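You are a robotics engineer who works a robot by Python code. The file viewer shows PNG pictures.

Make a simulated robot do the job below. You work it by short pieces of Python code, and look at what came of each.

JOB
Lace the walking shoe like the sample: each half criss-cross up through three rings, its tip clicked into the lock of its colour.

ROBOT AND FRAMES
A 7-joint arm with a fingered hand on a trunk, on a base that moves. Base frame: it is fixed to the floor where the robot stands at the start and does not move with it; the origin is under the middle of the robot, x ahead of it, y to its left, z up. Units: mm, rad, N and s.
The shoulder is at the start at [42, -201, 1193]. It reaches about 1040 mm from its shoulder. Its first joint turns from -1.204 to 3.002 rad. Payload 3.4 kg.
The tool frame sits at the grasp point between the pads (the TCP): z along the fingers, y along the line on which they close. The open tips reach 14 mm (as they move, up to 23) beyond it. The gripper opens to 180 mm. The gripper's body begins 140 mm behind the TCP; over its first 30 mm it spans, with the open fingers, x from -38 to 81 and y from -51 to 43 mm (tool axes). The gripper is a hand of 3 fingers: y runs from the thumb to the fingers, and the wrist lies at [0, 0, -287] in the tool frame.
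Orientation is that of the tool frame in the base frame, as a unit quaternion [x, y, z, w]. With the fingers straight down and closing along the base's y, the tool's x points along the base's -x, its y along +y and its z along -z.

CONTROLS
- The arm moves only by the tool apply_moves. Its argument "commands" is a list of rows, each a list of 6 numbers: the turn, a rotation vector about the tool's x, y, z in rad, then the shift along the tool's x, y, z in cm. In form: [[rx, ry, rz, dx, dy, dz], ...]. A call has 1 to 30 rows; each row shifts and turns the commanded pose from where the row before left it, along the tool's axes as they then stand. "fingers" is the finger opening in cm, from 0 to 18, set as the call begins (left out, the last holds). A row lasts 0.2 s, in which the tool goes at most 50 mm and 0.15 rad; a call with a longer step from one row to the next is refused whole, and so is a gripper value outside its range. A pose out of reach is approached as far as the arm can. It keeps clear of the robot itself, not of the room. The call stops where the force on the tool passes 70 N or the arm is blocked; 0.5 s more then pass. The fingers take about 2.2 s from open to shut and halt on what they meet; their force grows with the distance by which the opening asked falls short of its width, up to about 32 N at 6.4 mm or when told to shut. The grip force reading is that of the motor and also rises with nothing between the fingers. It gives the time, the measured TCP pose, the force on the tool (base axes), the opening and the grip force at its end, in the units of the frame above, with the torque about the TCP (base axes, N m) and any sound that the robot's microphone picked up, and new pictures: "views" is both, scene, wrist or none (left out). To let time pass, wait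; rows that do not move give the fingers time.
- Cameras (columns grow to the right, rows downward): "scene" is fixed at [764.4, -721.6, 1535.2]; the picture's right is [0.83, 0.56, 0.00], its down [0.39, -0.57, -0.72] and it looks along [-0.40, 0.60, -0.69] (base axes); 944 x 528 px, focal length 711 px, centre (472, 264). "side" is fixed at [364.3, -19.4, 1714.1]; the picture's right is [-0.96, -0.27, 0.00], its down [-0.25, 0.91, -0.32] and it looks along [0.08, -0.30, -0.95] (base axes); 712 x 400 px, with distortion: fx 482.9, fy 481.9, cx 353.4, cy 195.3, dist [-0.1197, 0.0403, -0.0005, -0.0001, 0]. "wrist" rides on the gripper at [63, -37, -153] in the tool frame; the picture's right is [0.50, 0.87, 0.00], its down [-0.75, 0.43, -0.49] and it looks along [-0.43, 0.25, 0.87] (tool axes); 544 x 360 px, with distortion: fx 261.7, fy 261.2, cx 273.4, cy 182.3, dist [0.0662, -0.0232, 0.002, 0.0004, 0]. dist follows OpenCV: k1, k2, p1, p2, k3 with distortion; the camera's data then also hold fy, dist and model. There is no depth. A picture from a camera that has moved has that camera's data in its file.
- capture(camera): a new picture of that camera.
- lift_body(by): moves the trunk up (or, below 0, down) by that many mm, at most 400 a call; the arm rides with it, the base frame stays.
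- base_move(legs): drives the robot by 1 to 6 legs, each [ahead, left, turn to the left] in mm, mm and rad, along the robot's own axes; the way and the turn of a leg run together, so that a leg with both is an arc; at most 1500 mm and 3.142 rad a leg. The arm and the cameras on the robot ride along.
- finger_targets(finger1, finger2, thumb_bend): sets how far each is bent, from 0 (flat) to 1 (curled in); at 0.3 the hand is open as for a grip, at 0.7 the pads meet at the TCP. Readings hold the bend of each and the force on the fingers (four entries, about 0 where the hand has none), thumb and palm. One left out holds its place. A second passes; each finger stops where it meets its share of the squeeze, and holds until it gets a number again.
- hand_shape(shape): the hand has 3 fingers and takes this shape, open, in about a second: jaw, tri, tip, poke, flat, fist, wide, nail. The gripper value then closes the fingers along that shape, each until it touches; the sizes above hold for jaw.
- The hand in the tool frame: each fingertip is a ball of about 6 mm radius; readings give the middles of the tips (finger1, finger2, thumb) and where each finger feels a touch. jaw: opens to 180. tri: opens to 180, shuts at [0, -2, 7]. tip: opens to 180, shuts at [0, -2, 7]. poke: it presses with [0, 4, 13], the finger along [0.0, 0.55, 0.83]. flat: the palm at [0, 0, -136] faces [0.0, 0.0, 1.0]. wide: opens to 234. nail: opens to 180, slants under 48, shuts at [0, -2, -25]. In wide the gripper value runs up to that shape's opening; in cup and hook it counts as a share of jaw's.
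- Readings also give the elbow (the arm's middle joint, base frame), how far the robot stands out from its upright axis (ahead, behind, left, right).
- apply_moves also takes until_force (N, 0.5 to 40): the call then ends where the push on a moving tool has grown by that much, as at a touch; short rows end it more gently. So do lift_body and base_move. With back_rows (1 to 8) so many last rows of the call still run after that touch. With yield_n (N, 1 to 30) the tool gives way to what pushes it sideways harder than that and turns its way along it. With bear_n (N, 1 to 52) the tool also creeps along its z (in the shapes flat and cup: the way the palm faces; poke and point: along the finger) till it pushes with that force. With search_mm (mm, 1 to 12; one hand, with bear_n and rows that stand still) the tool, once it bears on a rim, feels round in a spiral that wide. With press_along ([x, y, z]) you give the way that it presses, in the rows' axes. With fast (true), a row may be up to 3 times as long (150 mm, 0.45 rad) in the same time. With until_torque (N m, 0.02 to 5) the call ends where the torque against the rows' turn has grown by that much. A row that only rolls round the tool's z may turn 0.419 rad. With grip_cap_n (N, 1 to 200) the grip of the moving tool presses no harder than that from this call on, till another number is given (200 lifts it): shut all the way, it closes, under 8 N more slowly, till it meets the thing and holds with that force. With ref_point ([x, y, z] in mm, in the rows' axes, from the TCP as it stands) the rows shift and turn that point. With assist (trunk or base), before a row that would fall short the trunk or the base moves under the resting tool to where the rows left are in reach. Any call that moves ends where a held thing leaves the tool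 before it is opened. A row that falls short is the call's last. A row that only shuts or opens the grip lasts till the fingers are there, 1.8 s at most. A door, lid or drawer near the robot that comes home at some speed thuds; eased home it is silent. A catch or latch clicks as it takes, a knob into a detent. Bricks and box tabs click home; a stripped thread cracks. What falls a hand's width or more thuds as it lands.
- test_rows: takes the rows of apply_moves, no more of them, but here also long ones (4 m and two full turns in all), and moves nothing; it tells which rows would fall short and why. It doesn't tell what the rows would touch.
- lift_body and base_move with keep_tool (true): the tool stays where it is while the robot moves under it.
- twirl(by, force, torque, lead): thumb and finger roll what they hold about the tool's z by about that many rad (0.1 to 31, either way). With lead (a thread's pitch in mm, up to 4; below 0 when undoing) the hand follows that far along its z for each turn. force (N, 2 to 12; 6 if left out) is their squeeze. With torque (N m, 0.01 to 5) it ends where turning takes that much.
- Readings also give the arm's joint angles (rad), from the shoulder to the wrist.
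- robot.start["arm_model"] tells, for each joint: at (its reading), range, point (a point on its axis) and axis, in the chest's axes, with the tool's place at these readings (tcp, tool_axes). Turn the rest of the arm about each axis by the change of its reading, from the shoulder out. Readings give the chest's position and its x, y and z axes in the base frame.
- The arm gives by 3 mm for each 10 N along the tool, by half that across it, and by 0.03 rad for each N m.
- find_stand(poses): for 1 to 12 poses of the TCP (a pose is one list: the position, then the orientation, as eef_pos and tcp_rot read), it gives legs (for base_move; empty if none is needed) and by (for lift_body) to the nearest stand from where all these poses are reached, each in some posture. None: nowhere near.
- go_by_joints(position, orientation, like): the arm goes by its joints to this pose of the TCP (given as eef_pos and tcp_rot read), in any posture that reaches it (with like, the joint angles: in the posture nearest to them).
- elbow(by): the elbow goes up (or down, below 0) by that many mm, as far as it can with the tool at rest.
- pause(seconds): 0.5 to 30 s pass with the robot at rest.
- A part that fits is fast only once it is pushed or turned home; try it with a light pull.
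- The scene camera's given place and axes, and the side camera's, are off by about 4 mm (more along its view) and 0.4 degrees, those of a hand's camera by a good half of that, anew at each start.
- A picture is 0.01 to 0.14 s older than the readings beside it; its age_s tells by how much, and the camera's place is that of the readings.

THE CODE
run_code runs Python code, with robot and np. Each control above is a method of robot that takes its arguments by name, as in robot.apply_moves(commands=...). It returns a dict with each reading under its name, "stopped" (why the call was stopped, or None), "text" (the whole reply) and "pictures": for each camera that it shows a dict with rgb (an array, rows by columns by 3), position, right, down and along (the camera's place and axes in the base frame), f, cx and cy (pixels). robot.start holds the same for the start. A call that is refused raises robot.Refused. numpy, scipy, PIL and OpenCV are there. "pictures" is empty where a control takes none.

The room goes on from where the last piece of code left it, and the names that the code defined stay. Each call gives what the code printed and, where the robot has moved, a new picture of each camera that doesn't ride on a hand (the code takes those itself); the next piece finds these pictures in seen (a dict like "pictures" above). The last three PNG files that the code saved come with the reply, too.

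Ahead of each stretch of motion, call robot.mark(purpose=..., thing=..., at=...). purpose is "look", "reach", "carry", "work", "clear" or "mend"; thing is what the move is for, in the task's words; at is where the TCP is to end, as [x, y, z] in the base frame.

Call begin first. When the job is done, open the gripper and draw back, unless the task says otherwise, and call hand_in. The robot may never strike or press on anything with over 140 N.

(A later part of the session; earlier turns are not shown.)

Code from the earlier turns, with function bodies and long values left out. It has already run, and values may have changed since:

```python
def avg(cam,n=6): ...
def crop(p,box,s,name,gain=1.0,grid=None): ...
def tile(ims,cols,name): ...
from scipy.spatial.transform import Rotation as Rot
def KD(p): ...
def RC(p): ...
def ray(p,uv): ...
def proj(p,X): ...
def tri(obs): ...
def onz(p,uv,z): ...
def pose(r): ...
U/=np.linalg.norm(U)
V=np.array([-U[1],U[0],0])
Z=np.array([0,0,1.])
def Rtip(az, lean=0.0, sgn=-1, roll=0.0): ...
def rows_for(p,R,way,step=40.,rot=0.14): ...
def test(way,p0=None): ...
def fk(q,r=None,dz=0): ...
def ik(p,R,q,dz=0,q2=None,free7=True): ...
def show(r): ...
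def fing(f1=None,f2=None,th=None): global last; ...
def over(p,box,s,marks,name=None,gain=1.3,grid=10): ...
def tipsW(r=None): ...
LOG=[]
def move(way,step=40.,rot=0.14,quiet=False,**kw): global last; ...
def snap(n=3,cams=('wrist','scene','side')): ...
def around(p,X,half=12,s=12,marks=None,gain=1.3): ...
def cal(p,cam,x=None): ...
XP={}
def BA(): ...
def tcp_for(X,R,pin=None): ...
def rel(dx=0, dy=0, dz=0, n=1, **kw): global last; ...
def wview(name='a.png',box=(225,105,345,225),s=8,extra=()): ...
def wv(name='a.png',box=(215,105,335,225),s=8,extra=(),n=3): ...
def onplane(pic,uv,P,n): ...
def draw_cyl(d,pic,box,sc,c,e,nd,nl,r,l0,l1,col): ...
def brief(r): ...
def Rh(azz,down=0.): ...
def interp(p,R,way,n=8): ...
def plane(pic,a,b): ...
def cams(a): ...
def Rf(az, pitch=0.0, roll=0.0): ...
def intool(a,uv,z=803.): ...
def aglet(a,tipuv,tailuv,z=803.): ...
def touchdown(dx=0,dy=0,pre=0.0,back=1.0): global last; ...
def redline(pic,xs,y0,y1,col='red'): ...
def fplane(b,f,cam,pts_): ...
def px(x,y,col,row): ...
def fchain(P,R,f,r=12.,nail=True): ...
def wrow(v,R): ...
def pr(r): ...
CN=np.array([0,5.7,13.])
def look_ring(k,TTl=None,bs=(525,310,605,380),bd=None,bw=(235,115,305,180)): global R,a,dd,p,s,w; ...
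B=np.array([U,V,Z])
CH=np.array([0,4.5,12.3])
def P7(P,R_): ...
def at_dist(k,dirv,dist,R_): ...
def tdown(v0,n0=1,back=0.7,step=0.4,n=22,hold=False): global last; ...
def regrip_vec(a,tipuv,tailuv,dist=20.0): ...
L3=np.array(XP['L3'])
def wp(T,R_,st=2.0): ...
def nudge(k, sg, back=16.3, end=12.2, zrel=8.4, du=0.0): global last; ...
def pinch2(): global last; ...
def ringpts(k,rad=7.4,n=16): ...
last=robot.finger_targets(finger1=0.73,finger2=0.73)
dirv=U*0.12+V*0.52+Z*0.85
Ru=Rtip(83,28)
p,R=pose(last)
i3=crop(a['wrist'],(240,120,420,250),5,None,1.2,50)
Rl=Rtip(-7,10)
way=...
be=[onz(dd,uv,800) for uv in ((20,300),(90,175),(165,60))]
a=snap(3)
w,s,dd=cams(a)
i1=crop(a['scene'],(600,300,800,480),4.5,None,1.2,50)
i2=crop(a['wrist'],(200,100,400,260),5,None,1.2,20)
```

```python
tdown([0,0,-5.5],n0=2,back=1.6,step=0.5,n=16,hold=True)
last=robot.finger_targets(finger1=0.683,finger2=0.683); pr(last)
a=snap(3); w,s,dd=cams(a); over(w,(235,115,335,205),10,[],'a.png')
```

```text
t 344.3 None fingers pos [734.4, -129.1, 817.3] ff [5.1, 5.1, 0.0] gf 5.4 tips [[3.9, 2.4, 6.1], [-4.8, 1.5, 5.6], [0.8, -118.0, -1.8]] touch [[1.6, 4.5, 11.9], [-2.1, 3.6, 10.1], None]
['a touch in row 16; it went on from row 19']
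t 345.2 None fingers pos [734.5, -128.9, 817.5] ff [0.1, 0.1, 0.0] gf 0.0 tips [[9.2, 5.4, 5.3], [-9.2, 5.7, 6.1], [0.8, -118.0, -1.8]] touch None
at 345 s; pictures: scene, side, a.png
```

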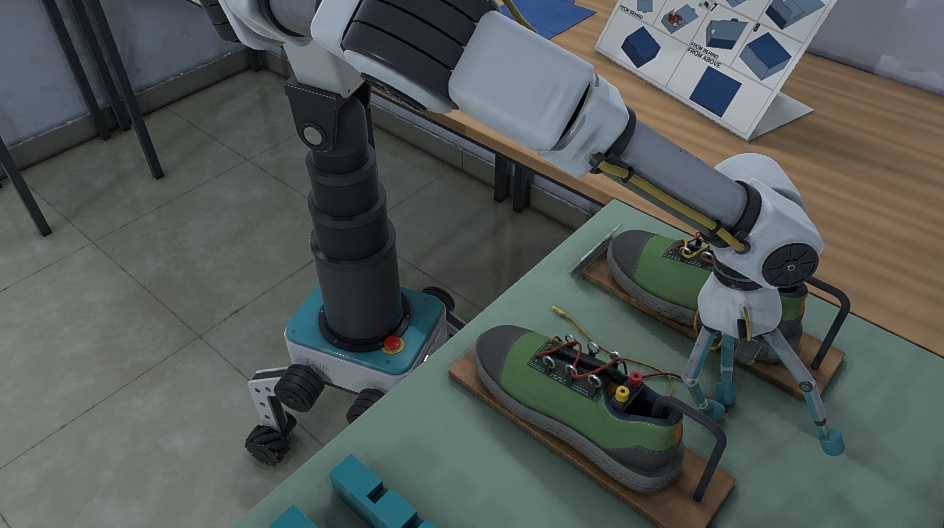

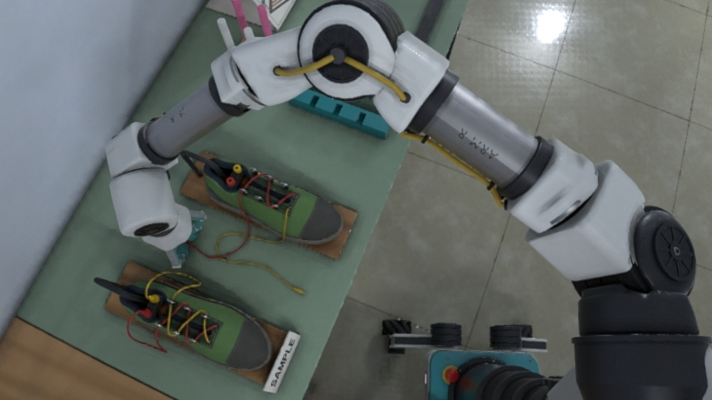

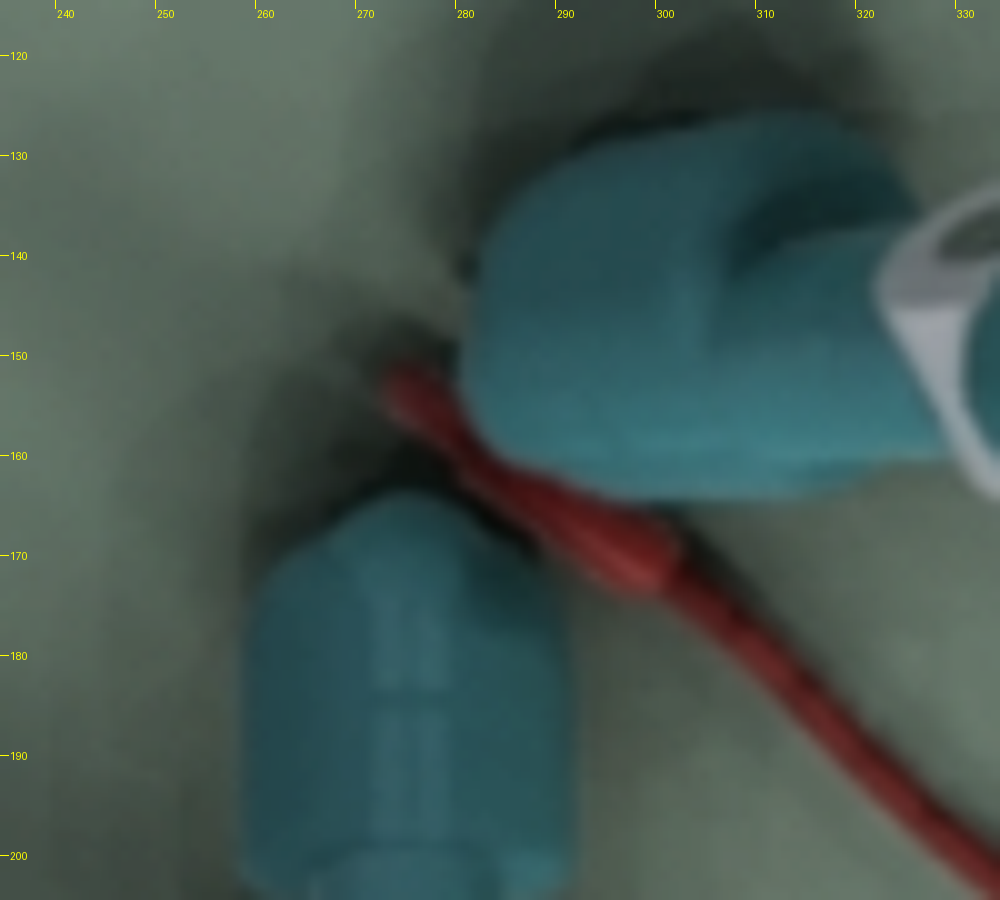

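```python
dv=regrip_vec(a,(273.3,152.3),(300.8,171.5),18.5)
p,R=pose(last); print(R.T@dv)
```

```text
tip [ 738.94 -129.76  803.  ] tail [ 715.79 -125.45  803.  ] len 23.5 az 349.4
tool [ 0.39 -1.86 15.07] [-1.08 21.26 10.91]
dv [-10.48   2.06  -0.69]
[-0.77 10.61 -1.2 ]
at 345 s; pictures: none, as the robot has not moved
```

```python
t,d,az=aglet(a,(273.3,152.3),(300.8,171.5))
Rg=Rtip(az-360,10); Pg=t-d*18.6-Rg@CN; Pg[2]=818.0
robot.mark(purpose='reach',thing='rear of the red lace tip',at=[float(Pg[0]),float(Pg[1]),816.])
move([(Pg,Rg,3.0)],quiet=True,until_force=1.0); pr(last)
a=snap(3); w,s,dd=cams(a); over(w,(235,115,335,205),10,[],'a.png')
```

```text
tip [ 738.94 -129.76  803.  ] tail [ 715.79 -125.45  803.  ] len 23.5 az 349.4
  err [-0.15  0.07 -1.2 ] [0.05 0.47 0.29]
t 346.6 None fingers pos [723.8, -126.9, 816.8] ff [0.0, 0.0, 0.0] gf 0.1 tips [[9.9, 5.7, 6.6], [-10.0, 5.2, 7.3], [0.8, -118.0, -1.8]] touch None
at 347 s; pictures: scene, side, a.png
```

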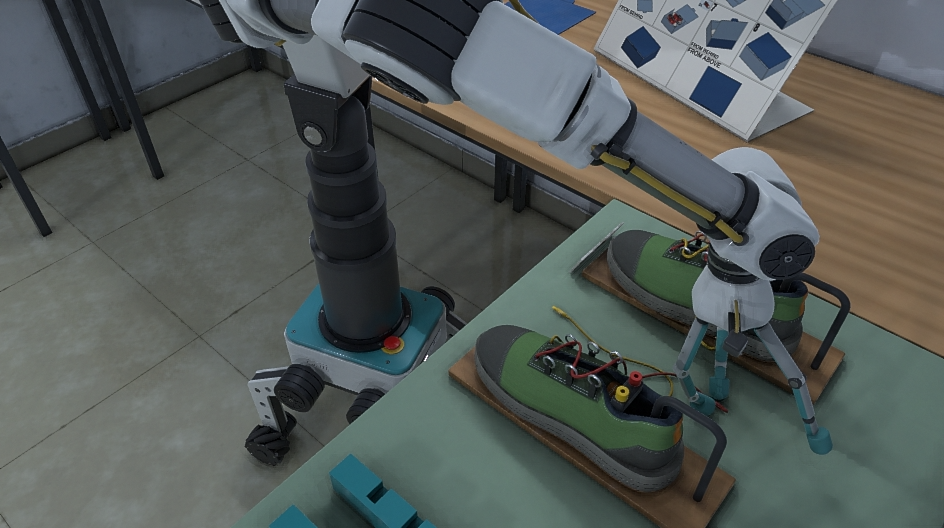

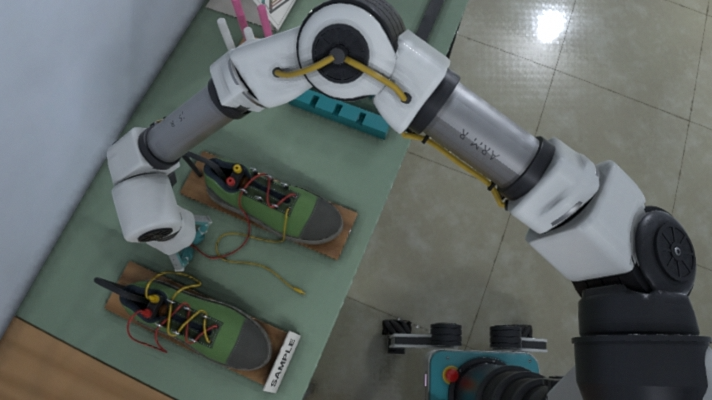

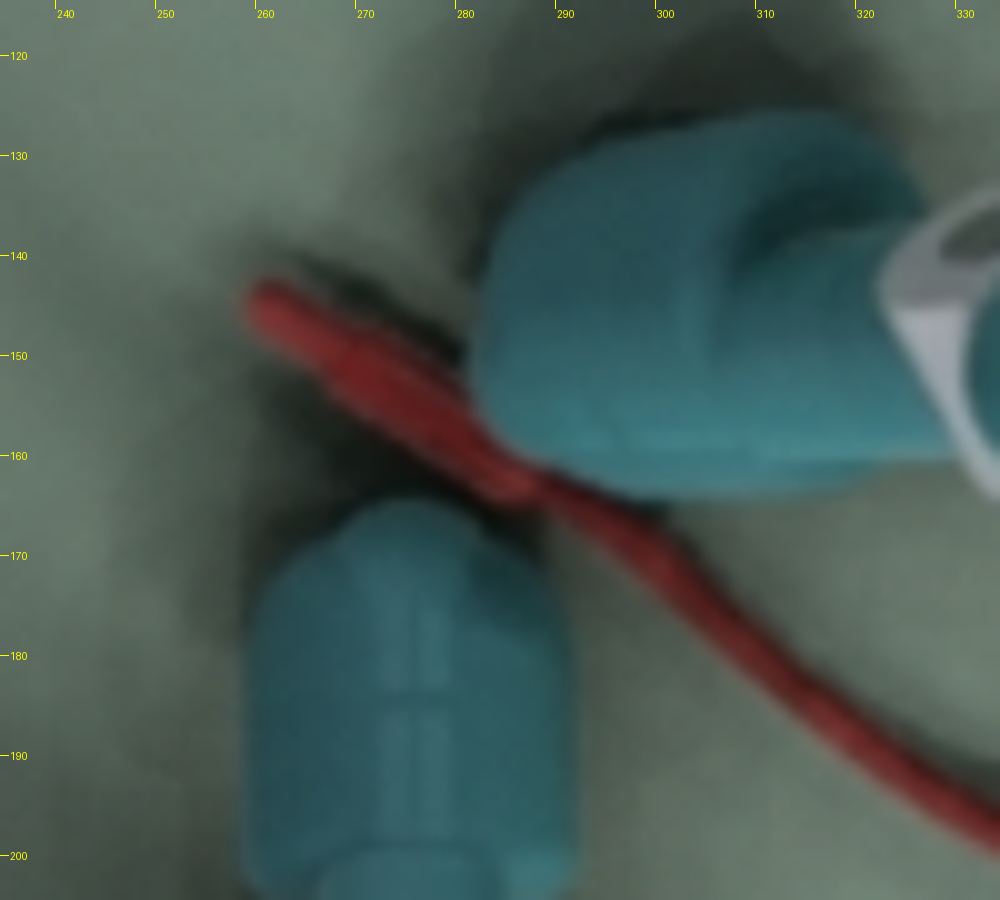

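```python
tdown([0,0,-0.3],back=0.5,n=14)
a=snap(3); w,s,dd=cams(a); i1=over(w,(235,115,335,205),8,[],None)
ok=pinch2(); print(ok)
a=snap(3); w,s,dd=cams(a); i2=over(w,(235,115,335,205),8,[],None)
tile([i1,i2],2,'a.png')
```

```text
t 349.8 stopped in row 16: the held thing left the tool; the commanded pose is now the measured one fingers pos [722.1, -126.8, 815.9] ff [1.0, 0.6, 0.1] gf 0.8 tips [[9.9, 5.7, 6.6], [-9.2, 4.4, 7.9], [0.8, -118.0, -1.8]] touch [[7.9, 8.7, 14.9], [-6.6, 8.2, 15.2], None]
['a touch in row 9; it went on from row 16']
t 350.6 stopped in row 1: the held thing left the tool; the commanded pose is now the measured one fingers pos [722.4, -126.8, 815.4] ff [0.6, 0.1, 0.0] gf 0.3 tips [[9.9, 5.7, 6.6], [-9.7, 5.2, 7.4], [0.8, -118.0, -1.8]] touch [[7.6, 8.7, 14.1], None, None]
t 351.4 None fingers pos [722.3, -127.2, 816.0] ff [0.2, 0.1, 0.1] gf 0.4 tips [[8.8, 4.8, 7.9], [-8.3, 5.9, 6.5], [0.8, -118.0, -1.8]] touch None
t 352.8 None fingers pos [722.3, -127.2, 816.1] ff [1.1, 1.0, 0.1] gf 1.2 tips [[5.2, 3.1, 7.4], [-5.0, 2.5, 6.3], [0.8, -118.0, -1.8]] touch [[2.1, 5.1, 12.7], [-1.9, 5.0, 11.5], None]
t 353.8 None fingers pos [722.3, -127.2, 815.9] ff [3.6, 3.9, 0.0] gf 3.4 tips [[4.8, 2.0, 7.2], [-5.1, 0.1, 6.5], [0.8, -118.0, -1.8]] touch [[0.9, 4.3, 11.9], [-1.8, 2.4, 10.6], None]
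True
at 354 s; pictures: scene, side, a.png
```

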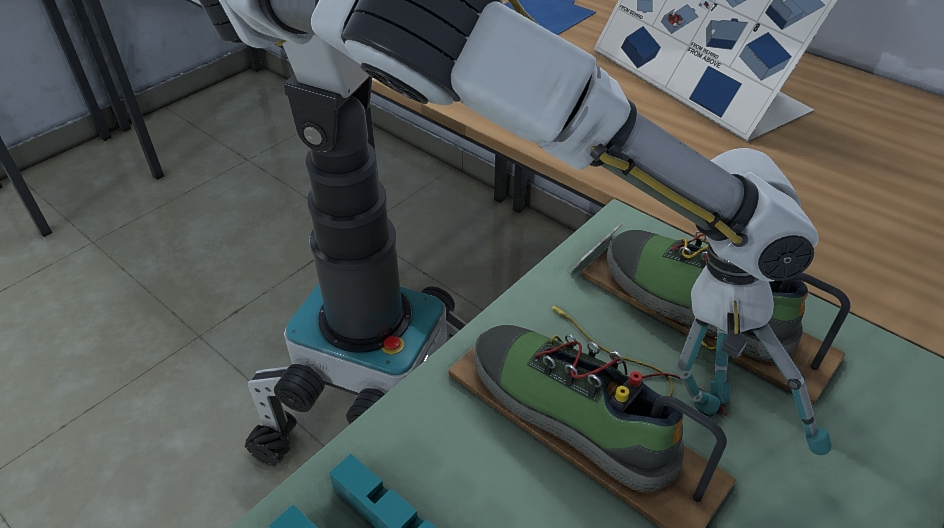

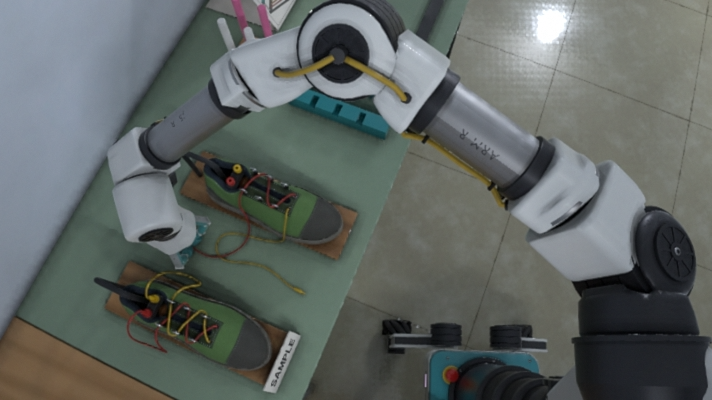

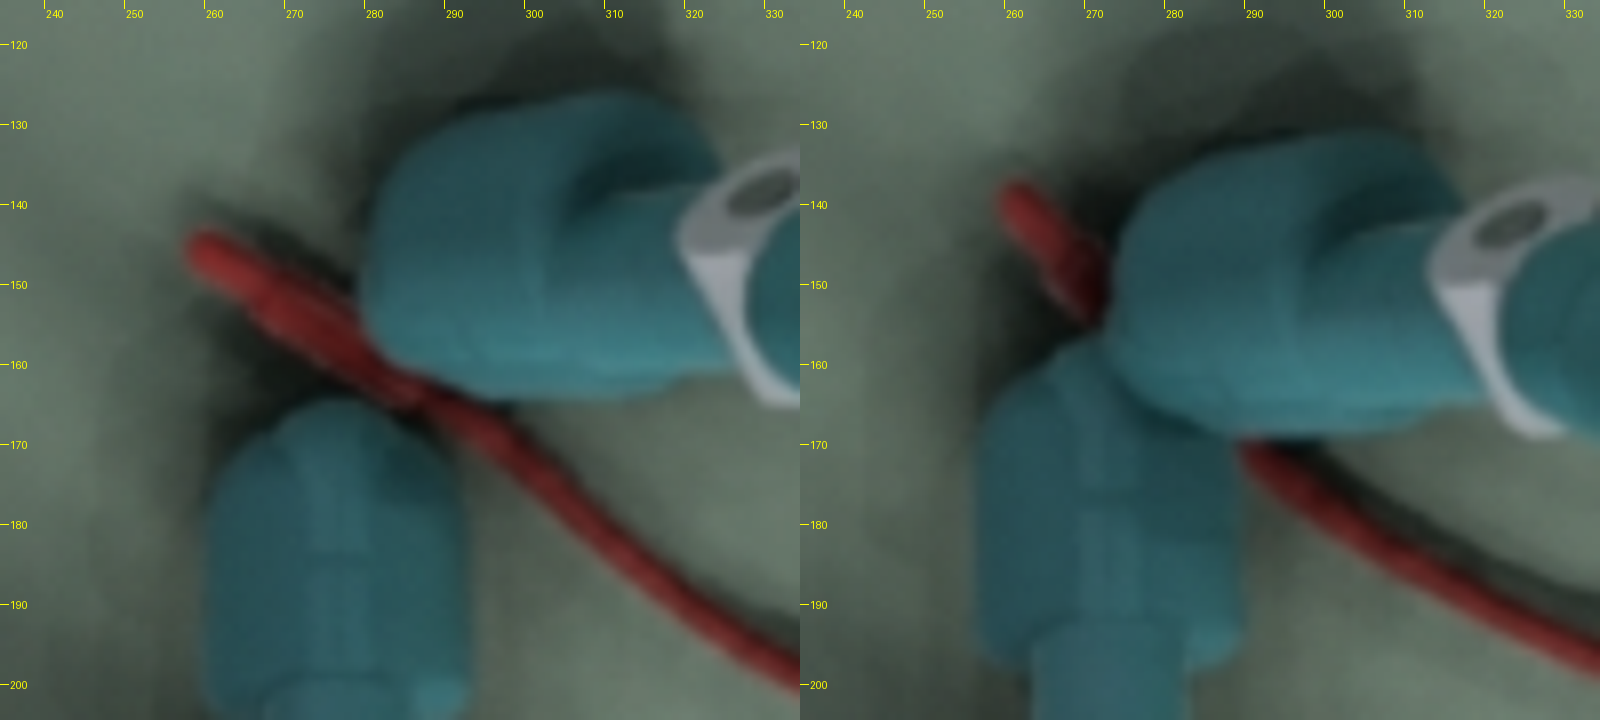

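```python
for nm_ in ('Pf','ch','BC'): print(nm_,globals()[nm_])
o=LOG[0] if False else None
i1=crop(a['scene'],(600,340,760,530),6,None,1.3,10); i2=crop(a['side'],(165,135,265,215),10,None,1.3,10)
tile([i1,i2],2,'a.png')
robot.capture(camera='wrist');
```

```text
Pf [ 448.47 -356.51  784.62]
ch [array([ 458.88, -342.72,  806.31]), array([ 470.83, -306.41,  812.66]), array([ 490.48, -279.6 ,  852.9 ]), array([ 495.56, -313.64,  900.34])]
BC [  0.    4.8 -25. ]
at 354 s; pictures: a.png
```

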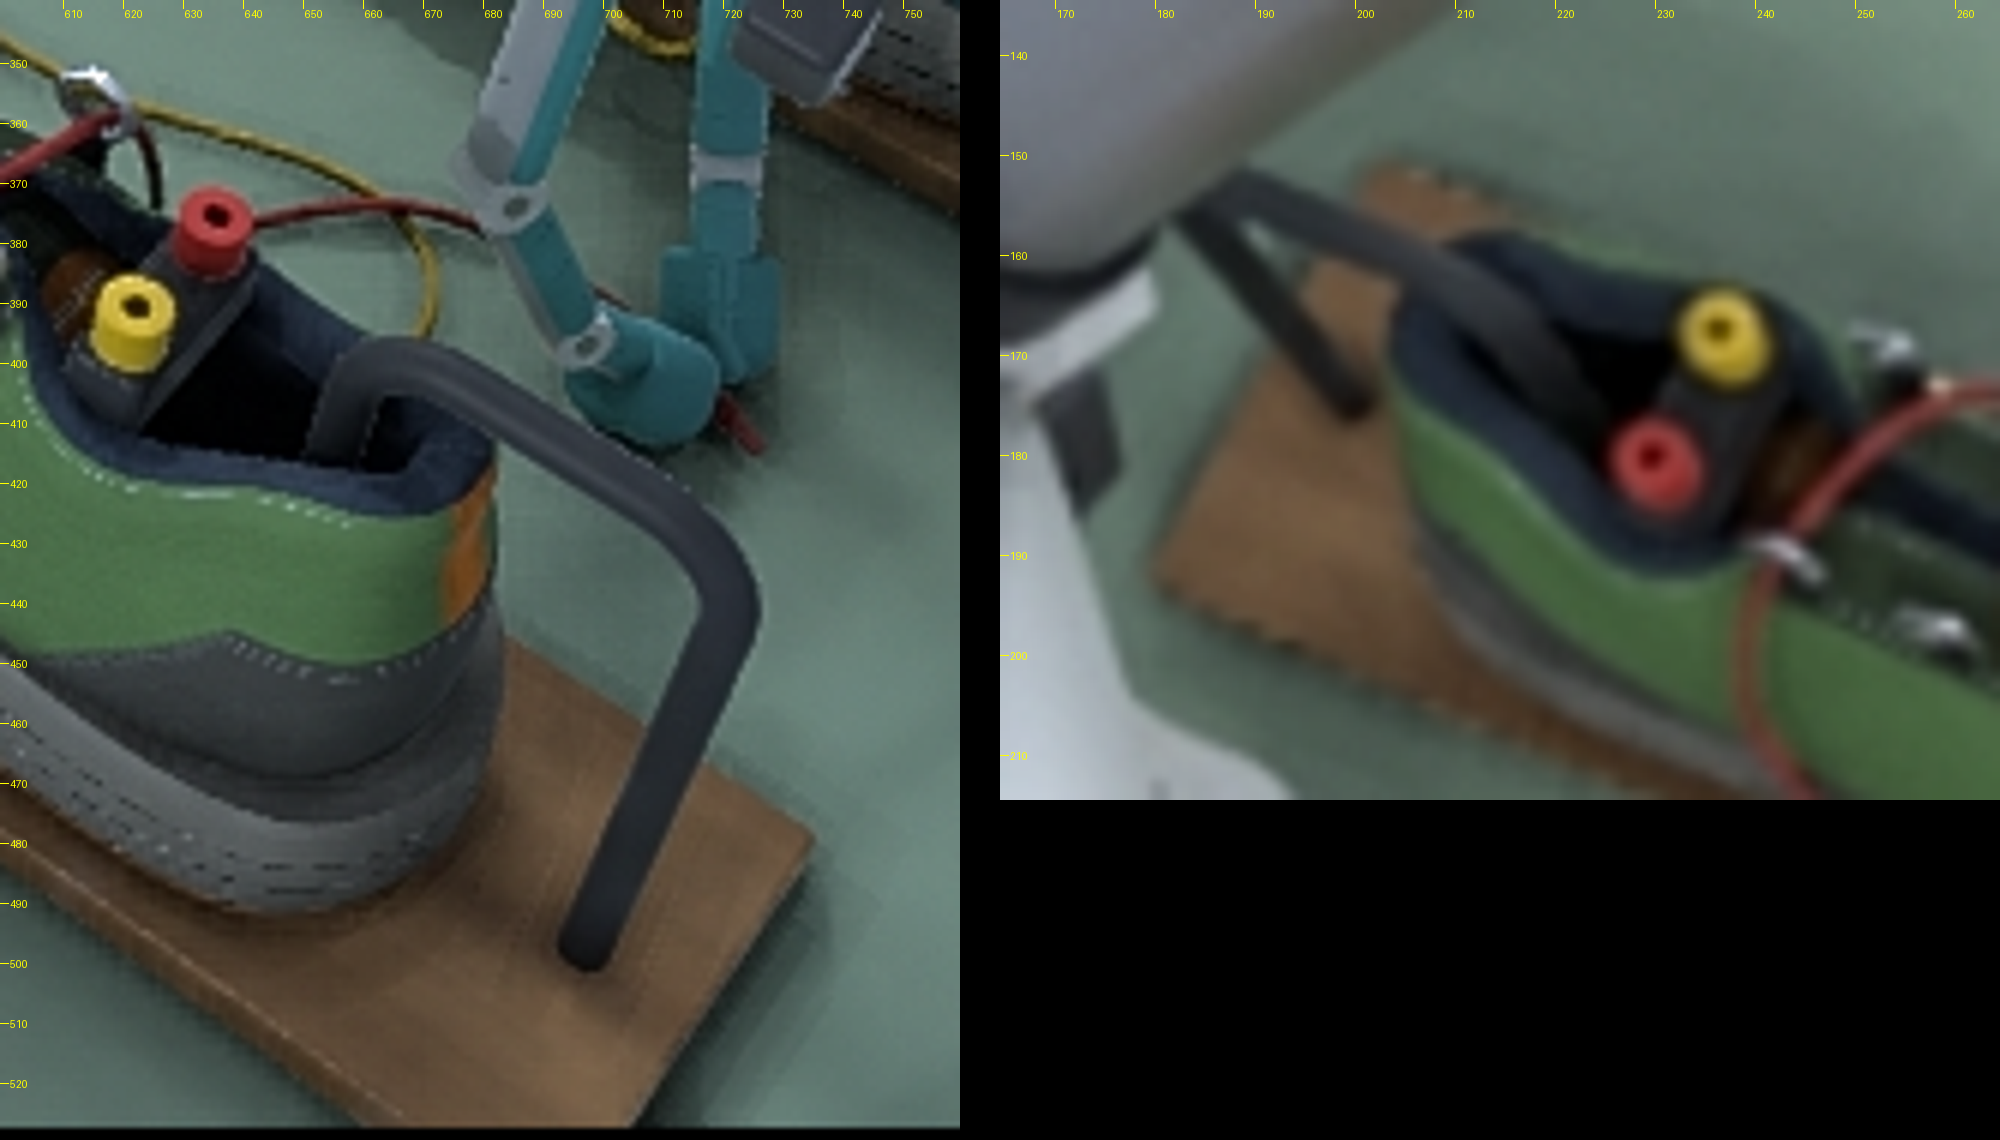

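```python
MID=(XP['Rlock']+XP['Ylock'])/2
def onV(cam,uv,v=0.):
    o,d_=ray(cam,uv); t_=(v-V@(o-MID))/(V@d_); return o+t_*d_
for uv in ((655,413),(659,404),(668,400),(678,404),(712,426),(721,441),(697,497)):
    X=onV(s,uv); print(uv,X,B@(X-MID))
# sole's right edge
for uv,z in (((600,473),808),((620,486),808),((600,452),830)):
    X=onz(s,uv,z); print(uv,B@(X-MID))
p,R=pose(last)
Xt,res=tri([(w,(260.3,137.8)),(s,(726.0,414.3))]); print('tip',Xt,res,R.T@(Xt-p))
Xs,res=tri([(w,(267.0,146.0)),(s,(721.8,409.0))]); print('shoulder',Xs,res,R.T@(Xs-p))
print(intool(a,(260.3,137.8)),intool(a,(267,146)),intool(a,(271,152)))
```

```text
(655, 413) [ 680.7  -254.61  903.11] [ 35.72   0.   -20.37]
(659, 404) [ 681.81 -254.75  920.35] [36.84  0.   -3.12]
(668, 400) [ 689.18 -255.66  934.35] [44.27  0.   10.87]
(678, 404) [ 699.76 -256.96  937.53] [54.93 -0.   14.05]
(712, 426) [ 737.17 -261.58  936.43] [92.62  0.   12.95]
(721, 441) [ 750.16 -263.19  923.46] [105.71  -0.    -0.02]
(697, 497) [ 751.33 -263.33  813.24] [ 106.89    0.   -110.23]
(600, 473) [  10.27  -42.87 -115.47]
(620, 486) [  35.88  -41.49 -115.47]
(600, 452) [  0.61 -33.55 -93.47]
tip [ 739.01 -135.68  804.82] [array([-1.26, -0.12]), array([-0.74, -0.14])] [  5.34 -15.89  13.89]
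shoulder [ 732.47 -133.    807.28] [array([-0.83, -0.12]), array([-0.48, -0.12])] [ 3.87 -9.47 10.32]
[  5.12 -14.89  15.57] [ 2.59 -8.22 14.45] [ 0.36 -3.77 13.71]
at 354 s; pictures: none, as the robot has not moved
```

```python
DA=np.array([0.39,-0.91,0.155]); DA/=np.linalg.norm(DA); TT=np.array([5.1,-15.0,15.3])
def Rlock(az,lean,DA,res=None):
    # hand leaned by `lean`, then tilted about the horizontal heading so that the aglet lies in the vertical plane of the heading
    R0=Rtip(az,lean); t=np.array([np.cos(np.radians(az)),np.sin(np.radians(az)),0]); n=np.cross(Z,t)
    d=R0@DA; ang=np.arctan2(d@n,-d[2])
    for sg in (1,-1):
        R1=Rot.from_rotvec(t*ang*sg).as_matrix()@R0
        if abs((R1@DA)@n)<1e-3: return R1
print(last['joint angles'])
for az_,ln in ((-97,-66),(-105,-66),(-97,-60),(-110,-66)):
    Rk=Rlock(az_,ln,DA); Pk=XP['Rlock']-Z*10-Rk@TT
    print(az_,ln,'aglet',B@(Rk@DA),'thumb',B@(Pk+Rk@np.array([0,-138,-15])-MID),'cam',B@(Pk+Rk@np.array([63,-37,-153])-MID))
    way=[(np.array([700,-150,930.]),Rtip(-20,10)),(np.array([670,-195,990.]),Rtip(-65,0)),(Pk+Z*55,Rlock(az_,-35,DA)),(Pk+Z*25,Rk),(Pk,Rk)]
    test(way)
```

```text
[-1.134, 2.564, 0.579, 1.269, -1.098, 0.866, 0.829]
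-97 -66 aglet [ 0.   -0.23 -0.97] thumb [ 44.69 -64.8  -99.55] cam [ -72.32 -149.88   11.29]
every row is in reach
fingertips at the last pose, as now bent (base frame): [[640.0, -238.0, 931.0], [649.0, -238.0, 934.0], [679.0, -299.0, 835.0]]
-105 -66 aglet [-0.03 -0.23 -0.97] thumb [ 33.44 -70.27 -99.55] cam [ -94.26 -138.23   11.29]
every row is in reach
fingertips at the last pose, as now bent (base frame): [[640.0, -237.0, 931.0], [649.0, -239.0, 934.0], [670.0, -303.0, 835.0]]
-97 -60 aglet [ 0.   -0.32 -0.95] thumb [ 42.21 -74.83 -91.1 ] cam [ -79.45 -143.94   25.68]
every row is in reach
fingertips at the last pose, as now bent (base frame): [[640.0, -236.0, 931.0], [649.0, -236.0, 934.0], [677.0, -307.0, 842.0]]
-110 -66 aglet [-0.05 -0.22 -0.97] thumb [ 26.07 -72.87 -99.55] cam [-107.07 -129.45   11.29]
every row is in reach
fingertips at the last pose, as now bent (base frame): [[640.0, -236.0, 931.0], [649.0, -239.0, 934.0], [665.0, -305.0, 835.0]]
at 354 s; pictures: scene, side
```

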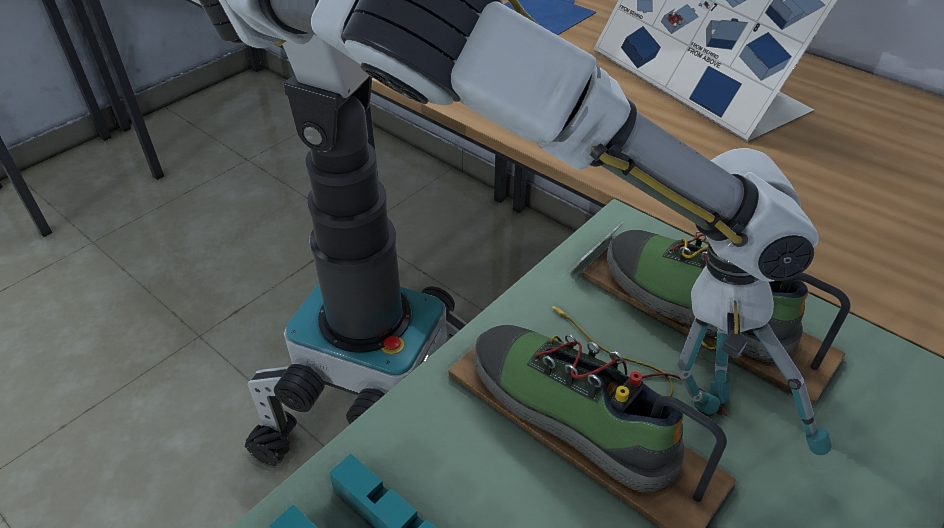

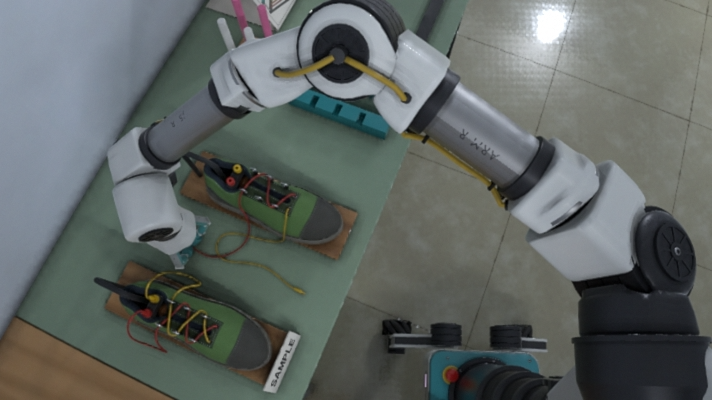

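```python
o=LOG[-8]
for i in range(len(LOG)-1,0,-1):
    if abs(LOG[i]['r']['clock']-335.4)<0.5: o=LOG[i]; break
d_=cal(o['side'],'side'); crop(o['side'],(200,0,420,150),7,'a.png',1.2,10)
for bu,tu in (((238,66),(221,21)),((261,74),(248,30)),((273,53),(263,7))):
    b_=onz(d_,bu,825); zs=np.arange(825,1100,2.); e=[np.linalg.norm(proj(d_,[b_[0],b_[1],z])-tu) for z in zs]; print(b_,zs[np.argmin(e)],min(e))
Rk=Rlock(-97,-66,DA); Pk=XP['Rlock']-Z*10-Rk@TT
print('wrist',Pk+Rk@np.array([0,0,-287]))
q=np.array(last['joint angles'])
for P_,R_ in [(np.array([700,-150,930.]),Rtip(-20,10)),(np.array([670,-195,990.]),Rtip(-65,0)),(Pk+Z*55,Rlock(-97,-35,DA)),(Pk+Z*25,Rk),(Pk,Rk)]:
    q,e,el=ik(P_,R_,q); print(np.round(q,2),round(e,1),el,fk(q)[2][5])
robot.capture(camera='wrist');
```

```text
[ 758.3  -515.92  825.  ] 975.0 0.3993141160800689
[ 703.17 -509.9   825.  ] 975.0 0.9105704931120758
[ 695.91 -567.12  825.  ] 973.0 1.667907295098059
wrist [ 564.3  -499.41 1040.89]
[-0.89  2.48  0.56  1.4  -1.1   1.03  0.99] 0.0 [ 400.4  -341.16 1356.4 ] [ 653.1  -133.   1212.85]
[-0.8   2.38  0.55  1.33 -0.95  1.27  1.57] 0.0 [ 374.77 -377.55 1364.83] [ 669.95 -195.02 1277.22]
[-0.69  1.51  0.71  1.78 -1.22  0.83  1.74] 0.0 [ 184.53 -556.69 1179.77] [ 502.15 -393.6  1190.52]
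[-1.1   1.67  0.61  1.5  -0.01  0.96  0.7 ] 0.0 [ 228.34 -542.62 1196.07] [ 564.17 -499.58 1065.95]
[-1.15  1.7   0.58  1.49  0.08  0.95  0.6 ] 0.0 [ 238.16 -538.54 1196.27] [ 564.17 -499.58 1040.95]
at 354 s; pictures: a.png
```

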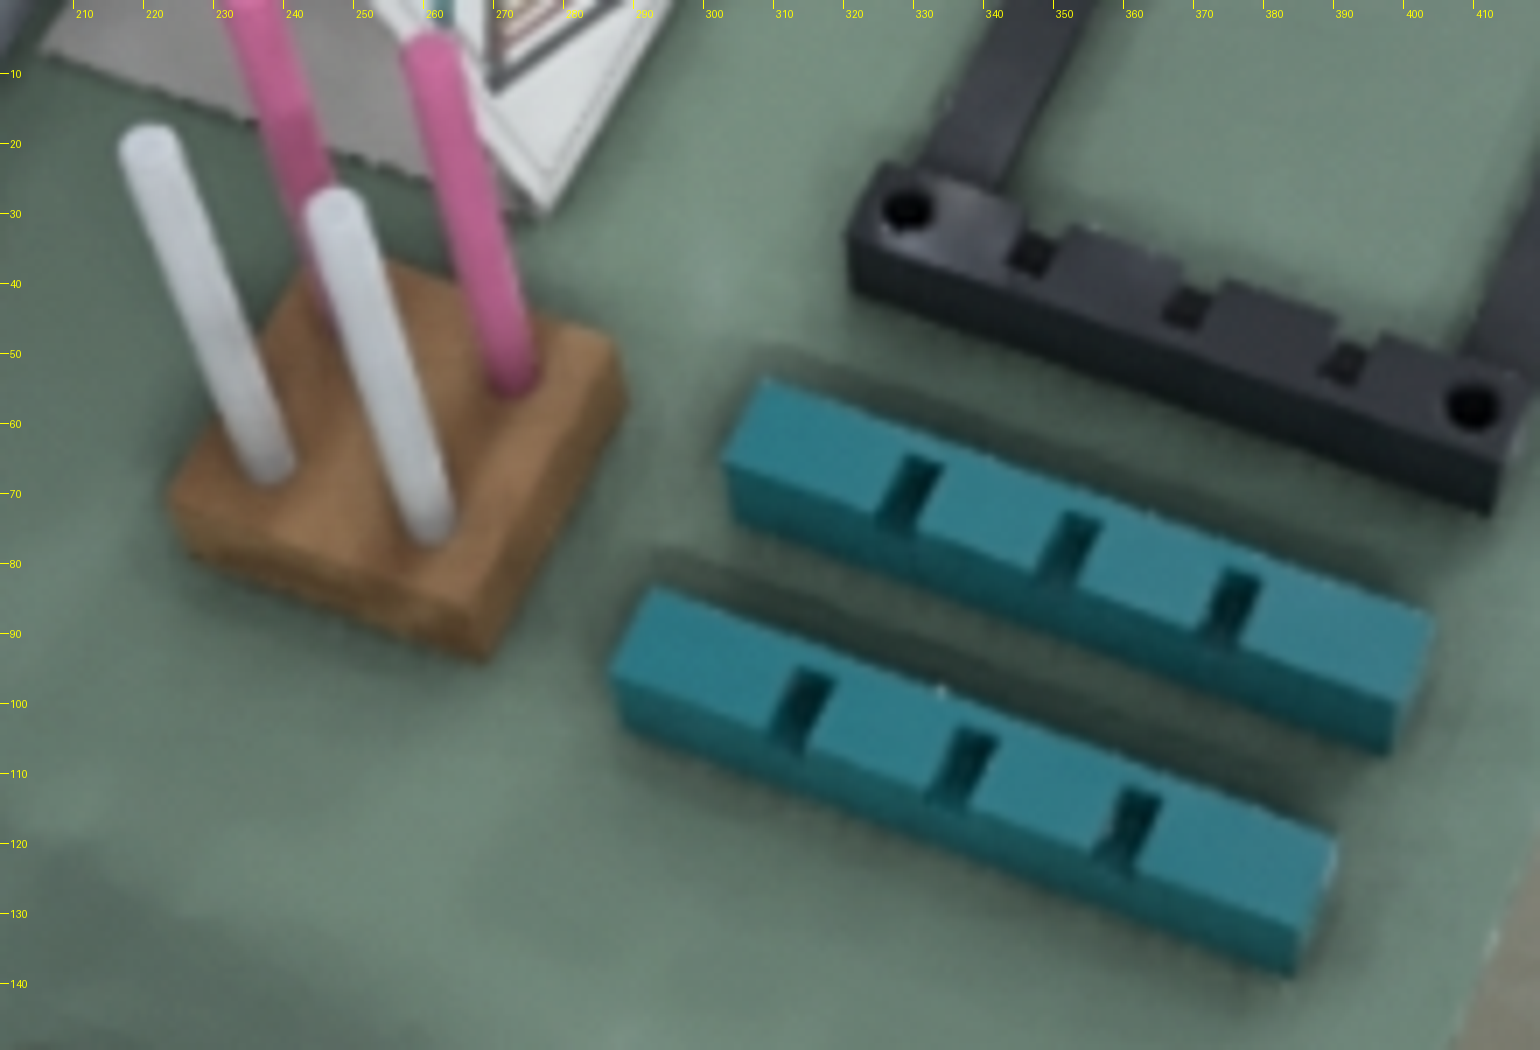

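```python
Rk=Rlock(-100,-66,DA); Pk=XP['Rlock']-Z*10-Rk@TT
robot.mark(purpose='carry',thing='red lace tip to the red lock',at=[float(x) for x in Pk])
last=robot.finger_targets(thumb_bend=0.0); pr(last)
p,R=pose(last)
way=[(p+Z*14,R,7),(np.array([700,-150,930.]),Rtip(-20,10),30),(np.array([668,-200,990.]),Rtip(-65,0),30)]
move(way,quiet=True); pr(last)
a=snap(6); w,s,dd=cams(a); p,R=pose(last)
T_=p+R@TT; us=proj(s,T_).astype(int); ud=proj(dd,T_).astype(int)
mk=[(T_,0.5),(T_-R@DA*8,0.5),(T_-R@DA*16,0.5)]
tile([over(s,(us[0]-30,us[1]-35,us[0]+30,us[1]+25),12,mk),over(dd,(ud[0]-25,ud[1]-25,ud[0]+25,ud[1]+25),14,mk),over(w,(240,120,310,190),10,mk)],3,'a.png')
```

```text
t 354.7 None fingers pos [722.3, -127.2, 816.0] ff [3.2, 3.2, 0.1] gf 3.3 tips [[3.3, 2.1, 5.9], [-6.2, 0.3, 7.1], [-0.7, -132.7, -12.2]] touch [[1.0, 3.8, 12.0], [-2.5, 2.5, 10.7], None]
  err [ 0.3  0.1 -0.7] [ 0.45  0.1  -0.04]
t 357.7 None fingers pos [668.3, -199.9, 989.3] ff [2.9, 3.1, 0.1] gf 3.6 tips [[2.6, 3.2, 6.2], [-6.2, 0.3, 7.1], [0.1, -135.1, -12.7]] touch [[0.1, 3.9, 12.4], [-3.5, 2.1, 11.1], None]
at 358 s; pictures: scene, side
```

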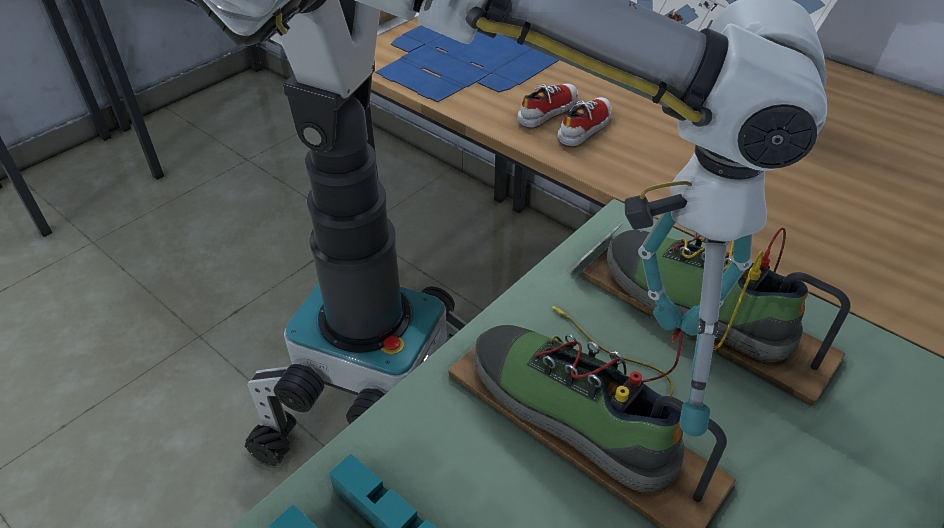

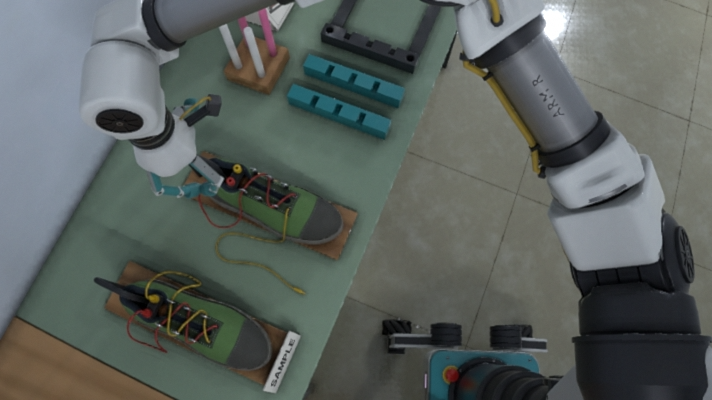

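View /workdir/runs/start0/a.png

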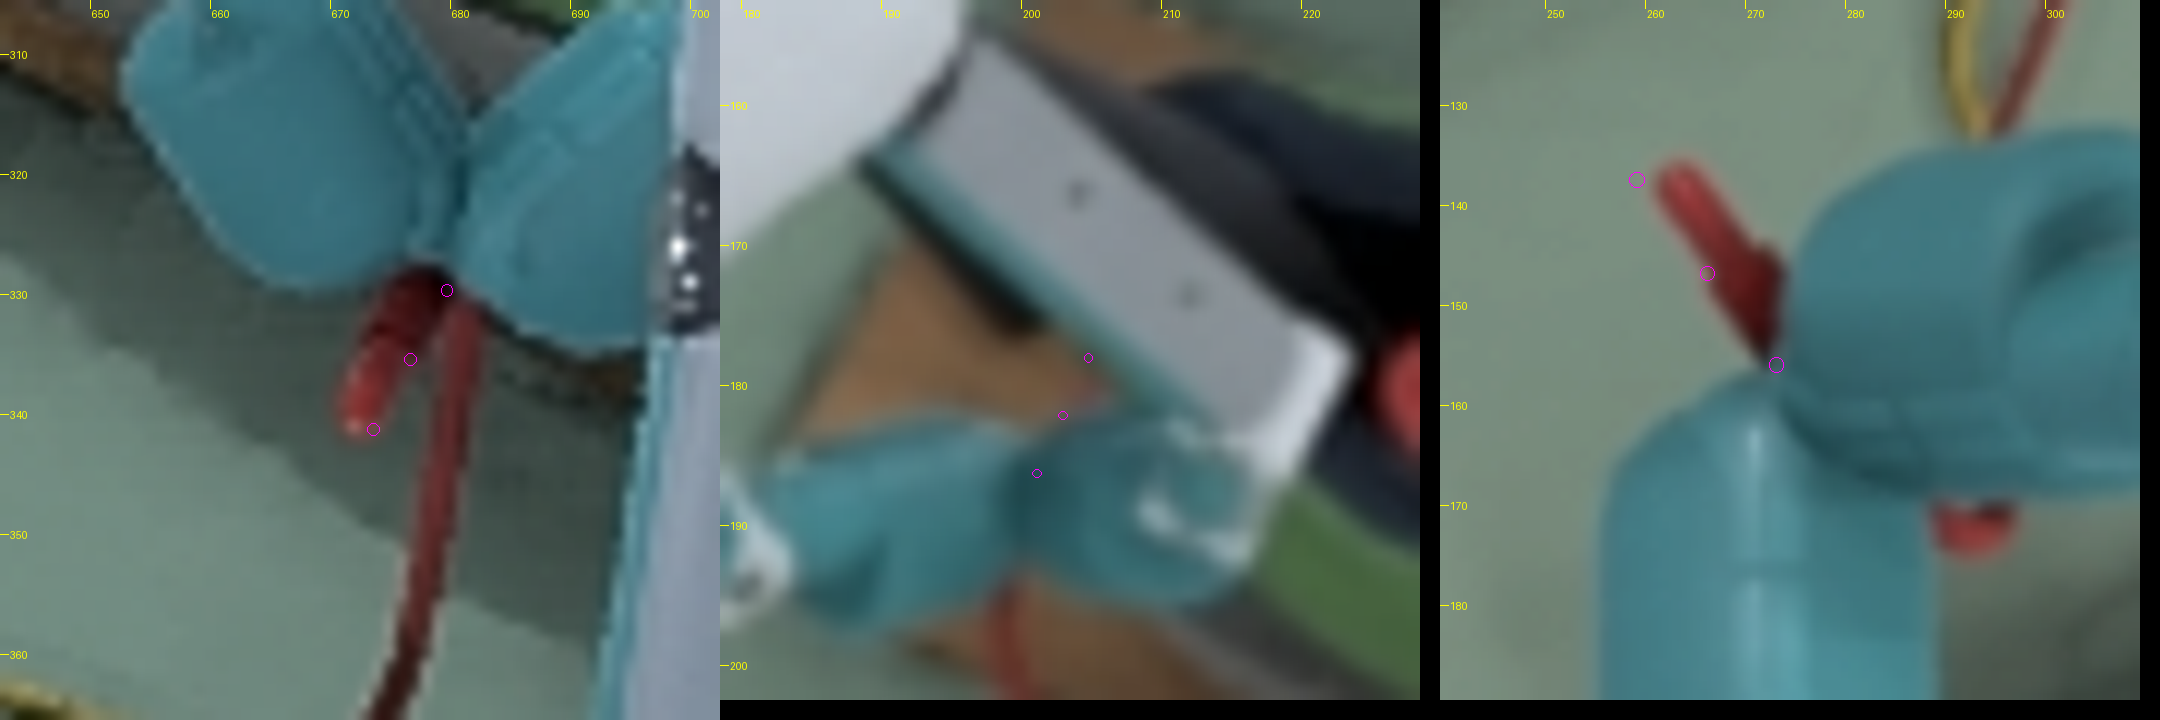

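```python
Xt,res=tri([(w,(263.4,137.9)),(s,(672.3,340.2))]); t1=R.T@(Xt-p); print('tipball',t1,res)
Xs,res=tri([(w,(269.8,147.3)),(s,(675.2,333.8))]); t2=R.T@(Xs-p); print('shoulder',t2,res)
def planeN(cam,u1,u2):
    o,v1=ray(cam,u1); o,v2=ray(cam,u2); n=np.cross(v1,v2); return n/np.linalg.norm(n)
dA=np.cross(planeN(w,(263.4,137.9),(273.0,151.8)),planeN(s,(672.3,340.2),(677.7,328.6))); dA=R.T@dA/np.linalg.norm(dA); dA*=-np.sign(dA[1]); print(dA)
c_=np.array([-1.5,3.2,12.5]); print((t1-c_)/np.linalg.norm(t1-c_),np.linalg.norm(t1-c_))
print(R.T@(s['position']-p)/np.linalg.norm(s['position']-p))
```

```text
tipball [  5.82 -12.15  17.09] [array([ 0.07, -0.21]), array([ 0.15, -0.03])]
shoulder [ 3.13 -5.49 14.21] [array([ 0.11, -0.35]), array([ 0.24, -0.06])]
[ 0.35 -0.86  0.38]
[ 0.42 -0.87  0.26] 17.611291255956687
[ 0.18 -0.67 -0.72]
at 358 s; pictures: none, as the robot has not moved
```

```python
DA=np.array([0.37,-0.86,0.35]); DA/=np.linalg.norm(DA); TT=np.array([5.8,-12.2,17.1])+2*DA
RL=np.array(XP['Rlock'])
Rk=Rlock(-100,-64,DA); Pk=RL-Z*10-Rk@TT
print('aglet',B@(Rk@DA),'thumb',B@(Pk+Rk@np.array([0,-135,-13])-MID),'wrist',Pk+Rk@np.array([0,0,-287]))
Rm=Rlock(-97,-35,DA); Rm=(Rot.from_matrix(Rtip(-97,-35))*Rot.from_rotvec(0.5*(Rot.from_matrix(Rtip(-97,-35)).inv()*Rot.from_matrix(Rm)).as_rotvec())).as_matrix()
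way=[(RL+Z*45+V*8-Rm@TT,Rm,20),(RL+Z*18-Rk@TT,Rk,12),(RL+Z*7-Rk@TT,Rk,5)]
print('thumb mid',B@(way[0][0]+Rm@np.array([0,-135,-13])-MID))
test([(x[0],x[1]) for x in way]+[(Pk,Rk)])
move(way,rot=0.11,quiet=True); pr(last); print(last['joint angles'])
def look_lock(k,name='a.png'):
    global a,w,s,dd,p,R
    a=snap(6); w,s,dd=cams(a); p,R=pose(last); K=np.array(XP[k])
    T_=p+R@TT; print('tip-lock',B@(T_-K))
    mk=[(K+7.5*(np.cos(t)*U+np.sin(t)*V),0.25,(0,255,255)) for t in np.linspace(0,2*np.pi,12,endpoint=False)]+[(K,0.3,(0,255,255)),(T_,0.3),(T_-R@DA*8,0.3),(T_-R@DA*16,0.3)]
    us=proj(s,K).astype(int); ud=proj(dd,K).astype(int); uw=proj(w,K).astype(int)
    tile([over(s,(us[0]-30,us[1]-40,us[0]+30,us[1]+20),12,mk),over(dd,(ud[0]-22,ud[1]-25,ud[0]+23,ud[1]+20),16,mk),over(w,(uw[0]-28,uw[1]-24,uw[0]+32,uw[1]+36),12,mk),crop(a['wrist'],(0,0,544,360),1.32,None,1.2,50)],2,name)
look_lock('Rlock','l1.png')
```

```text
aglet [-0.   -0.06 -1.  ] thumb [ 37.17 -69.92 -95.99] wrist [ 552.88 -492.87 1051.72]
thumb mid [ 16.15 -95.96   3.41]
every row is in reach
fingertips at the last pose, as now bent (base frame): [[642.0, -240.0, 934.0], [652.0, -242.0, 935.0], [674.0, -325.0, 828.0]]
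  err [ 0.77 -0.56 -0.78] [-0.04 -0.07  0.07]
t 361.9 None fingers pos [644.4, -247.5, 951.1] ff [3.1, 3.1, 0.0] gf 3.6 tips [[2.6, 3.2, 6.2], [-6.2, 0.3, 7.1], [0.1, -135.1, -12.7]] touch [[1.3, 4.1, 11.5], [-2.9, 1.2, 10.6], None]
[-0.871, 1.641, 0.405, 1.576, -0.07, 0.848, 0.789]
tip-lock [ 0.84 -0.47  6.22]
at 362 s; pictures: scene, side, l1.png
```

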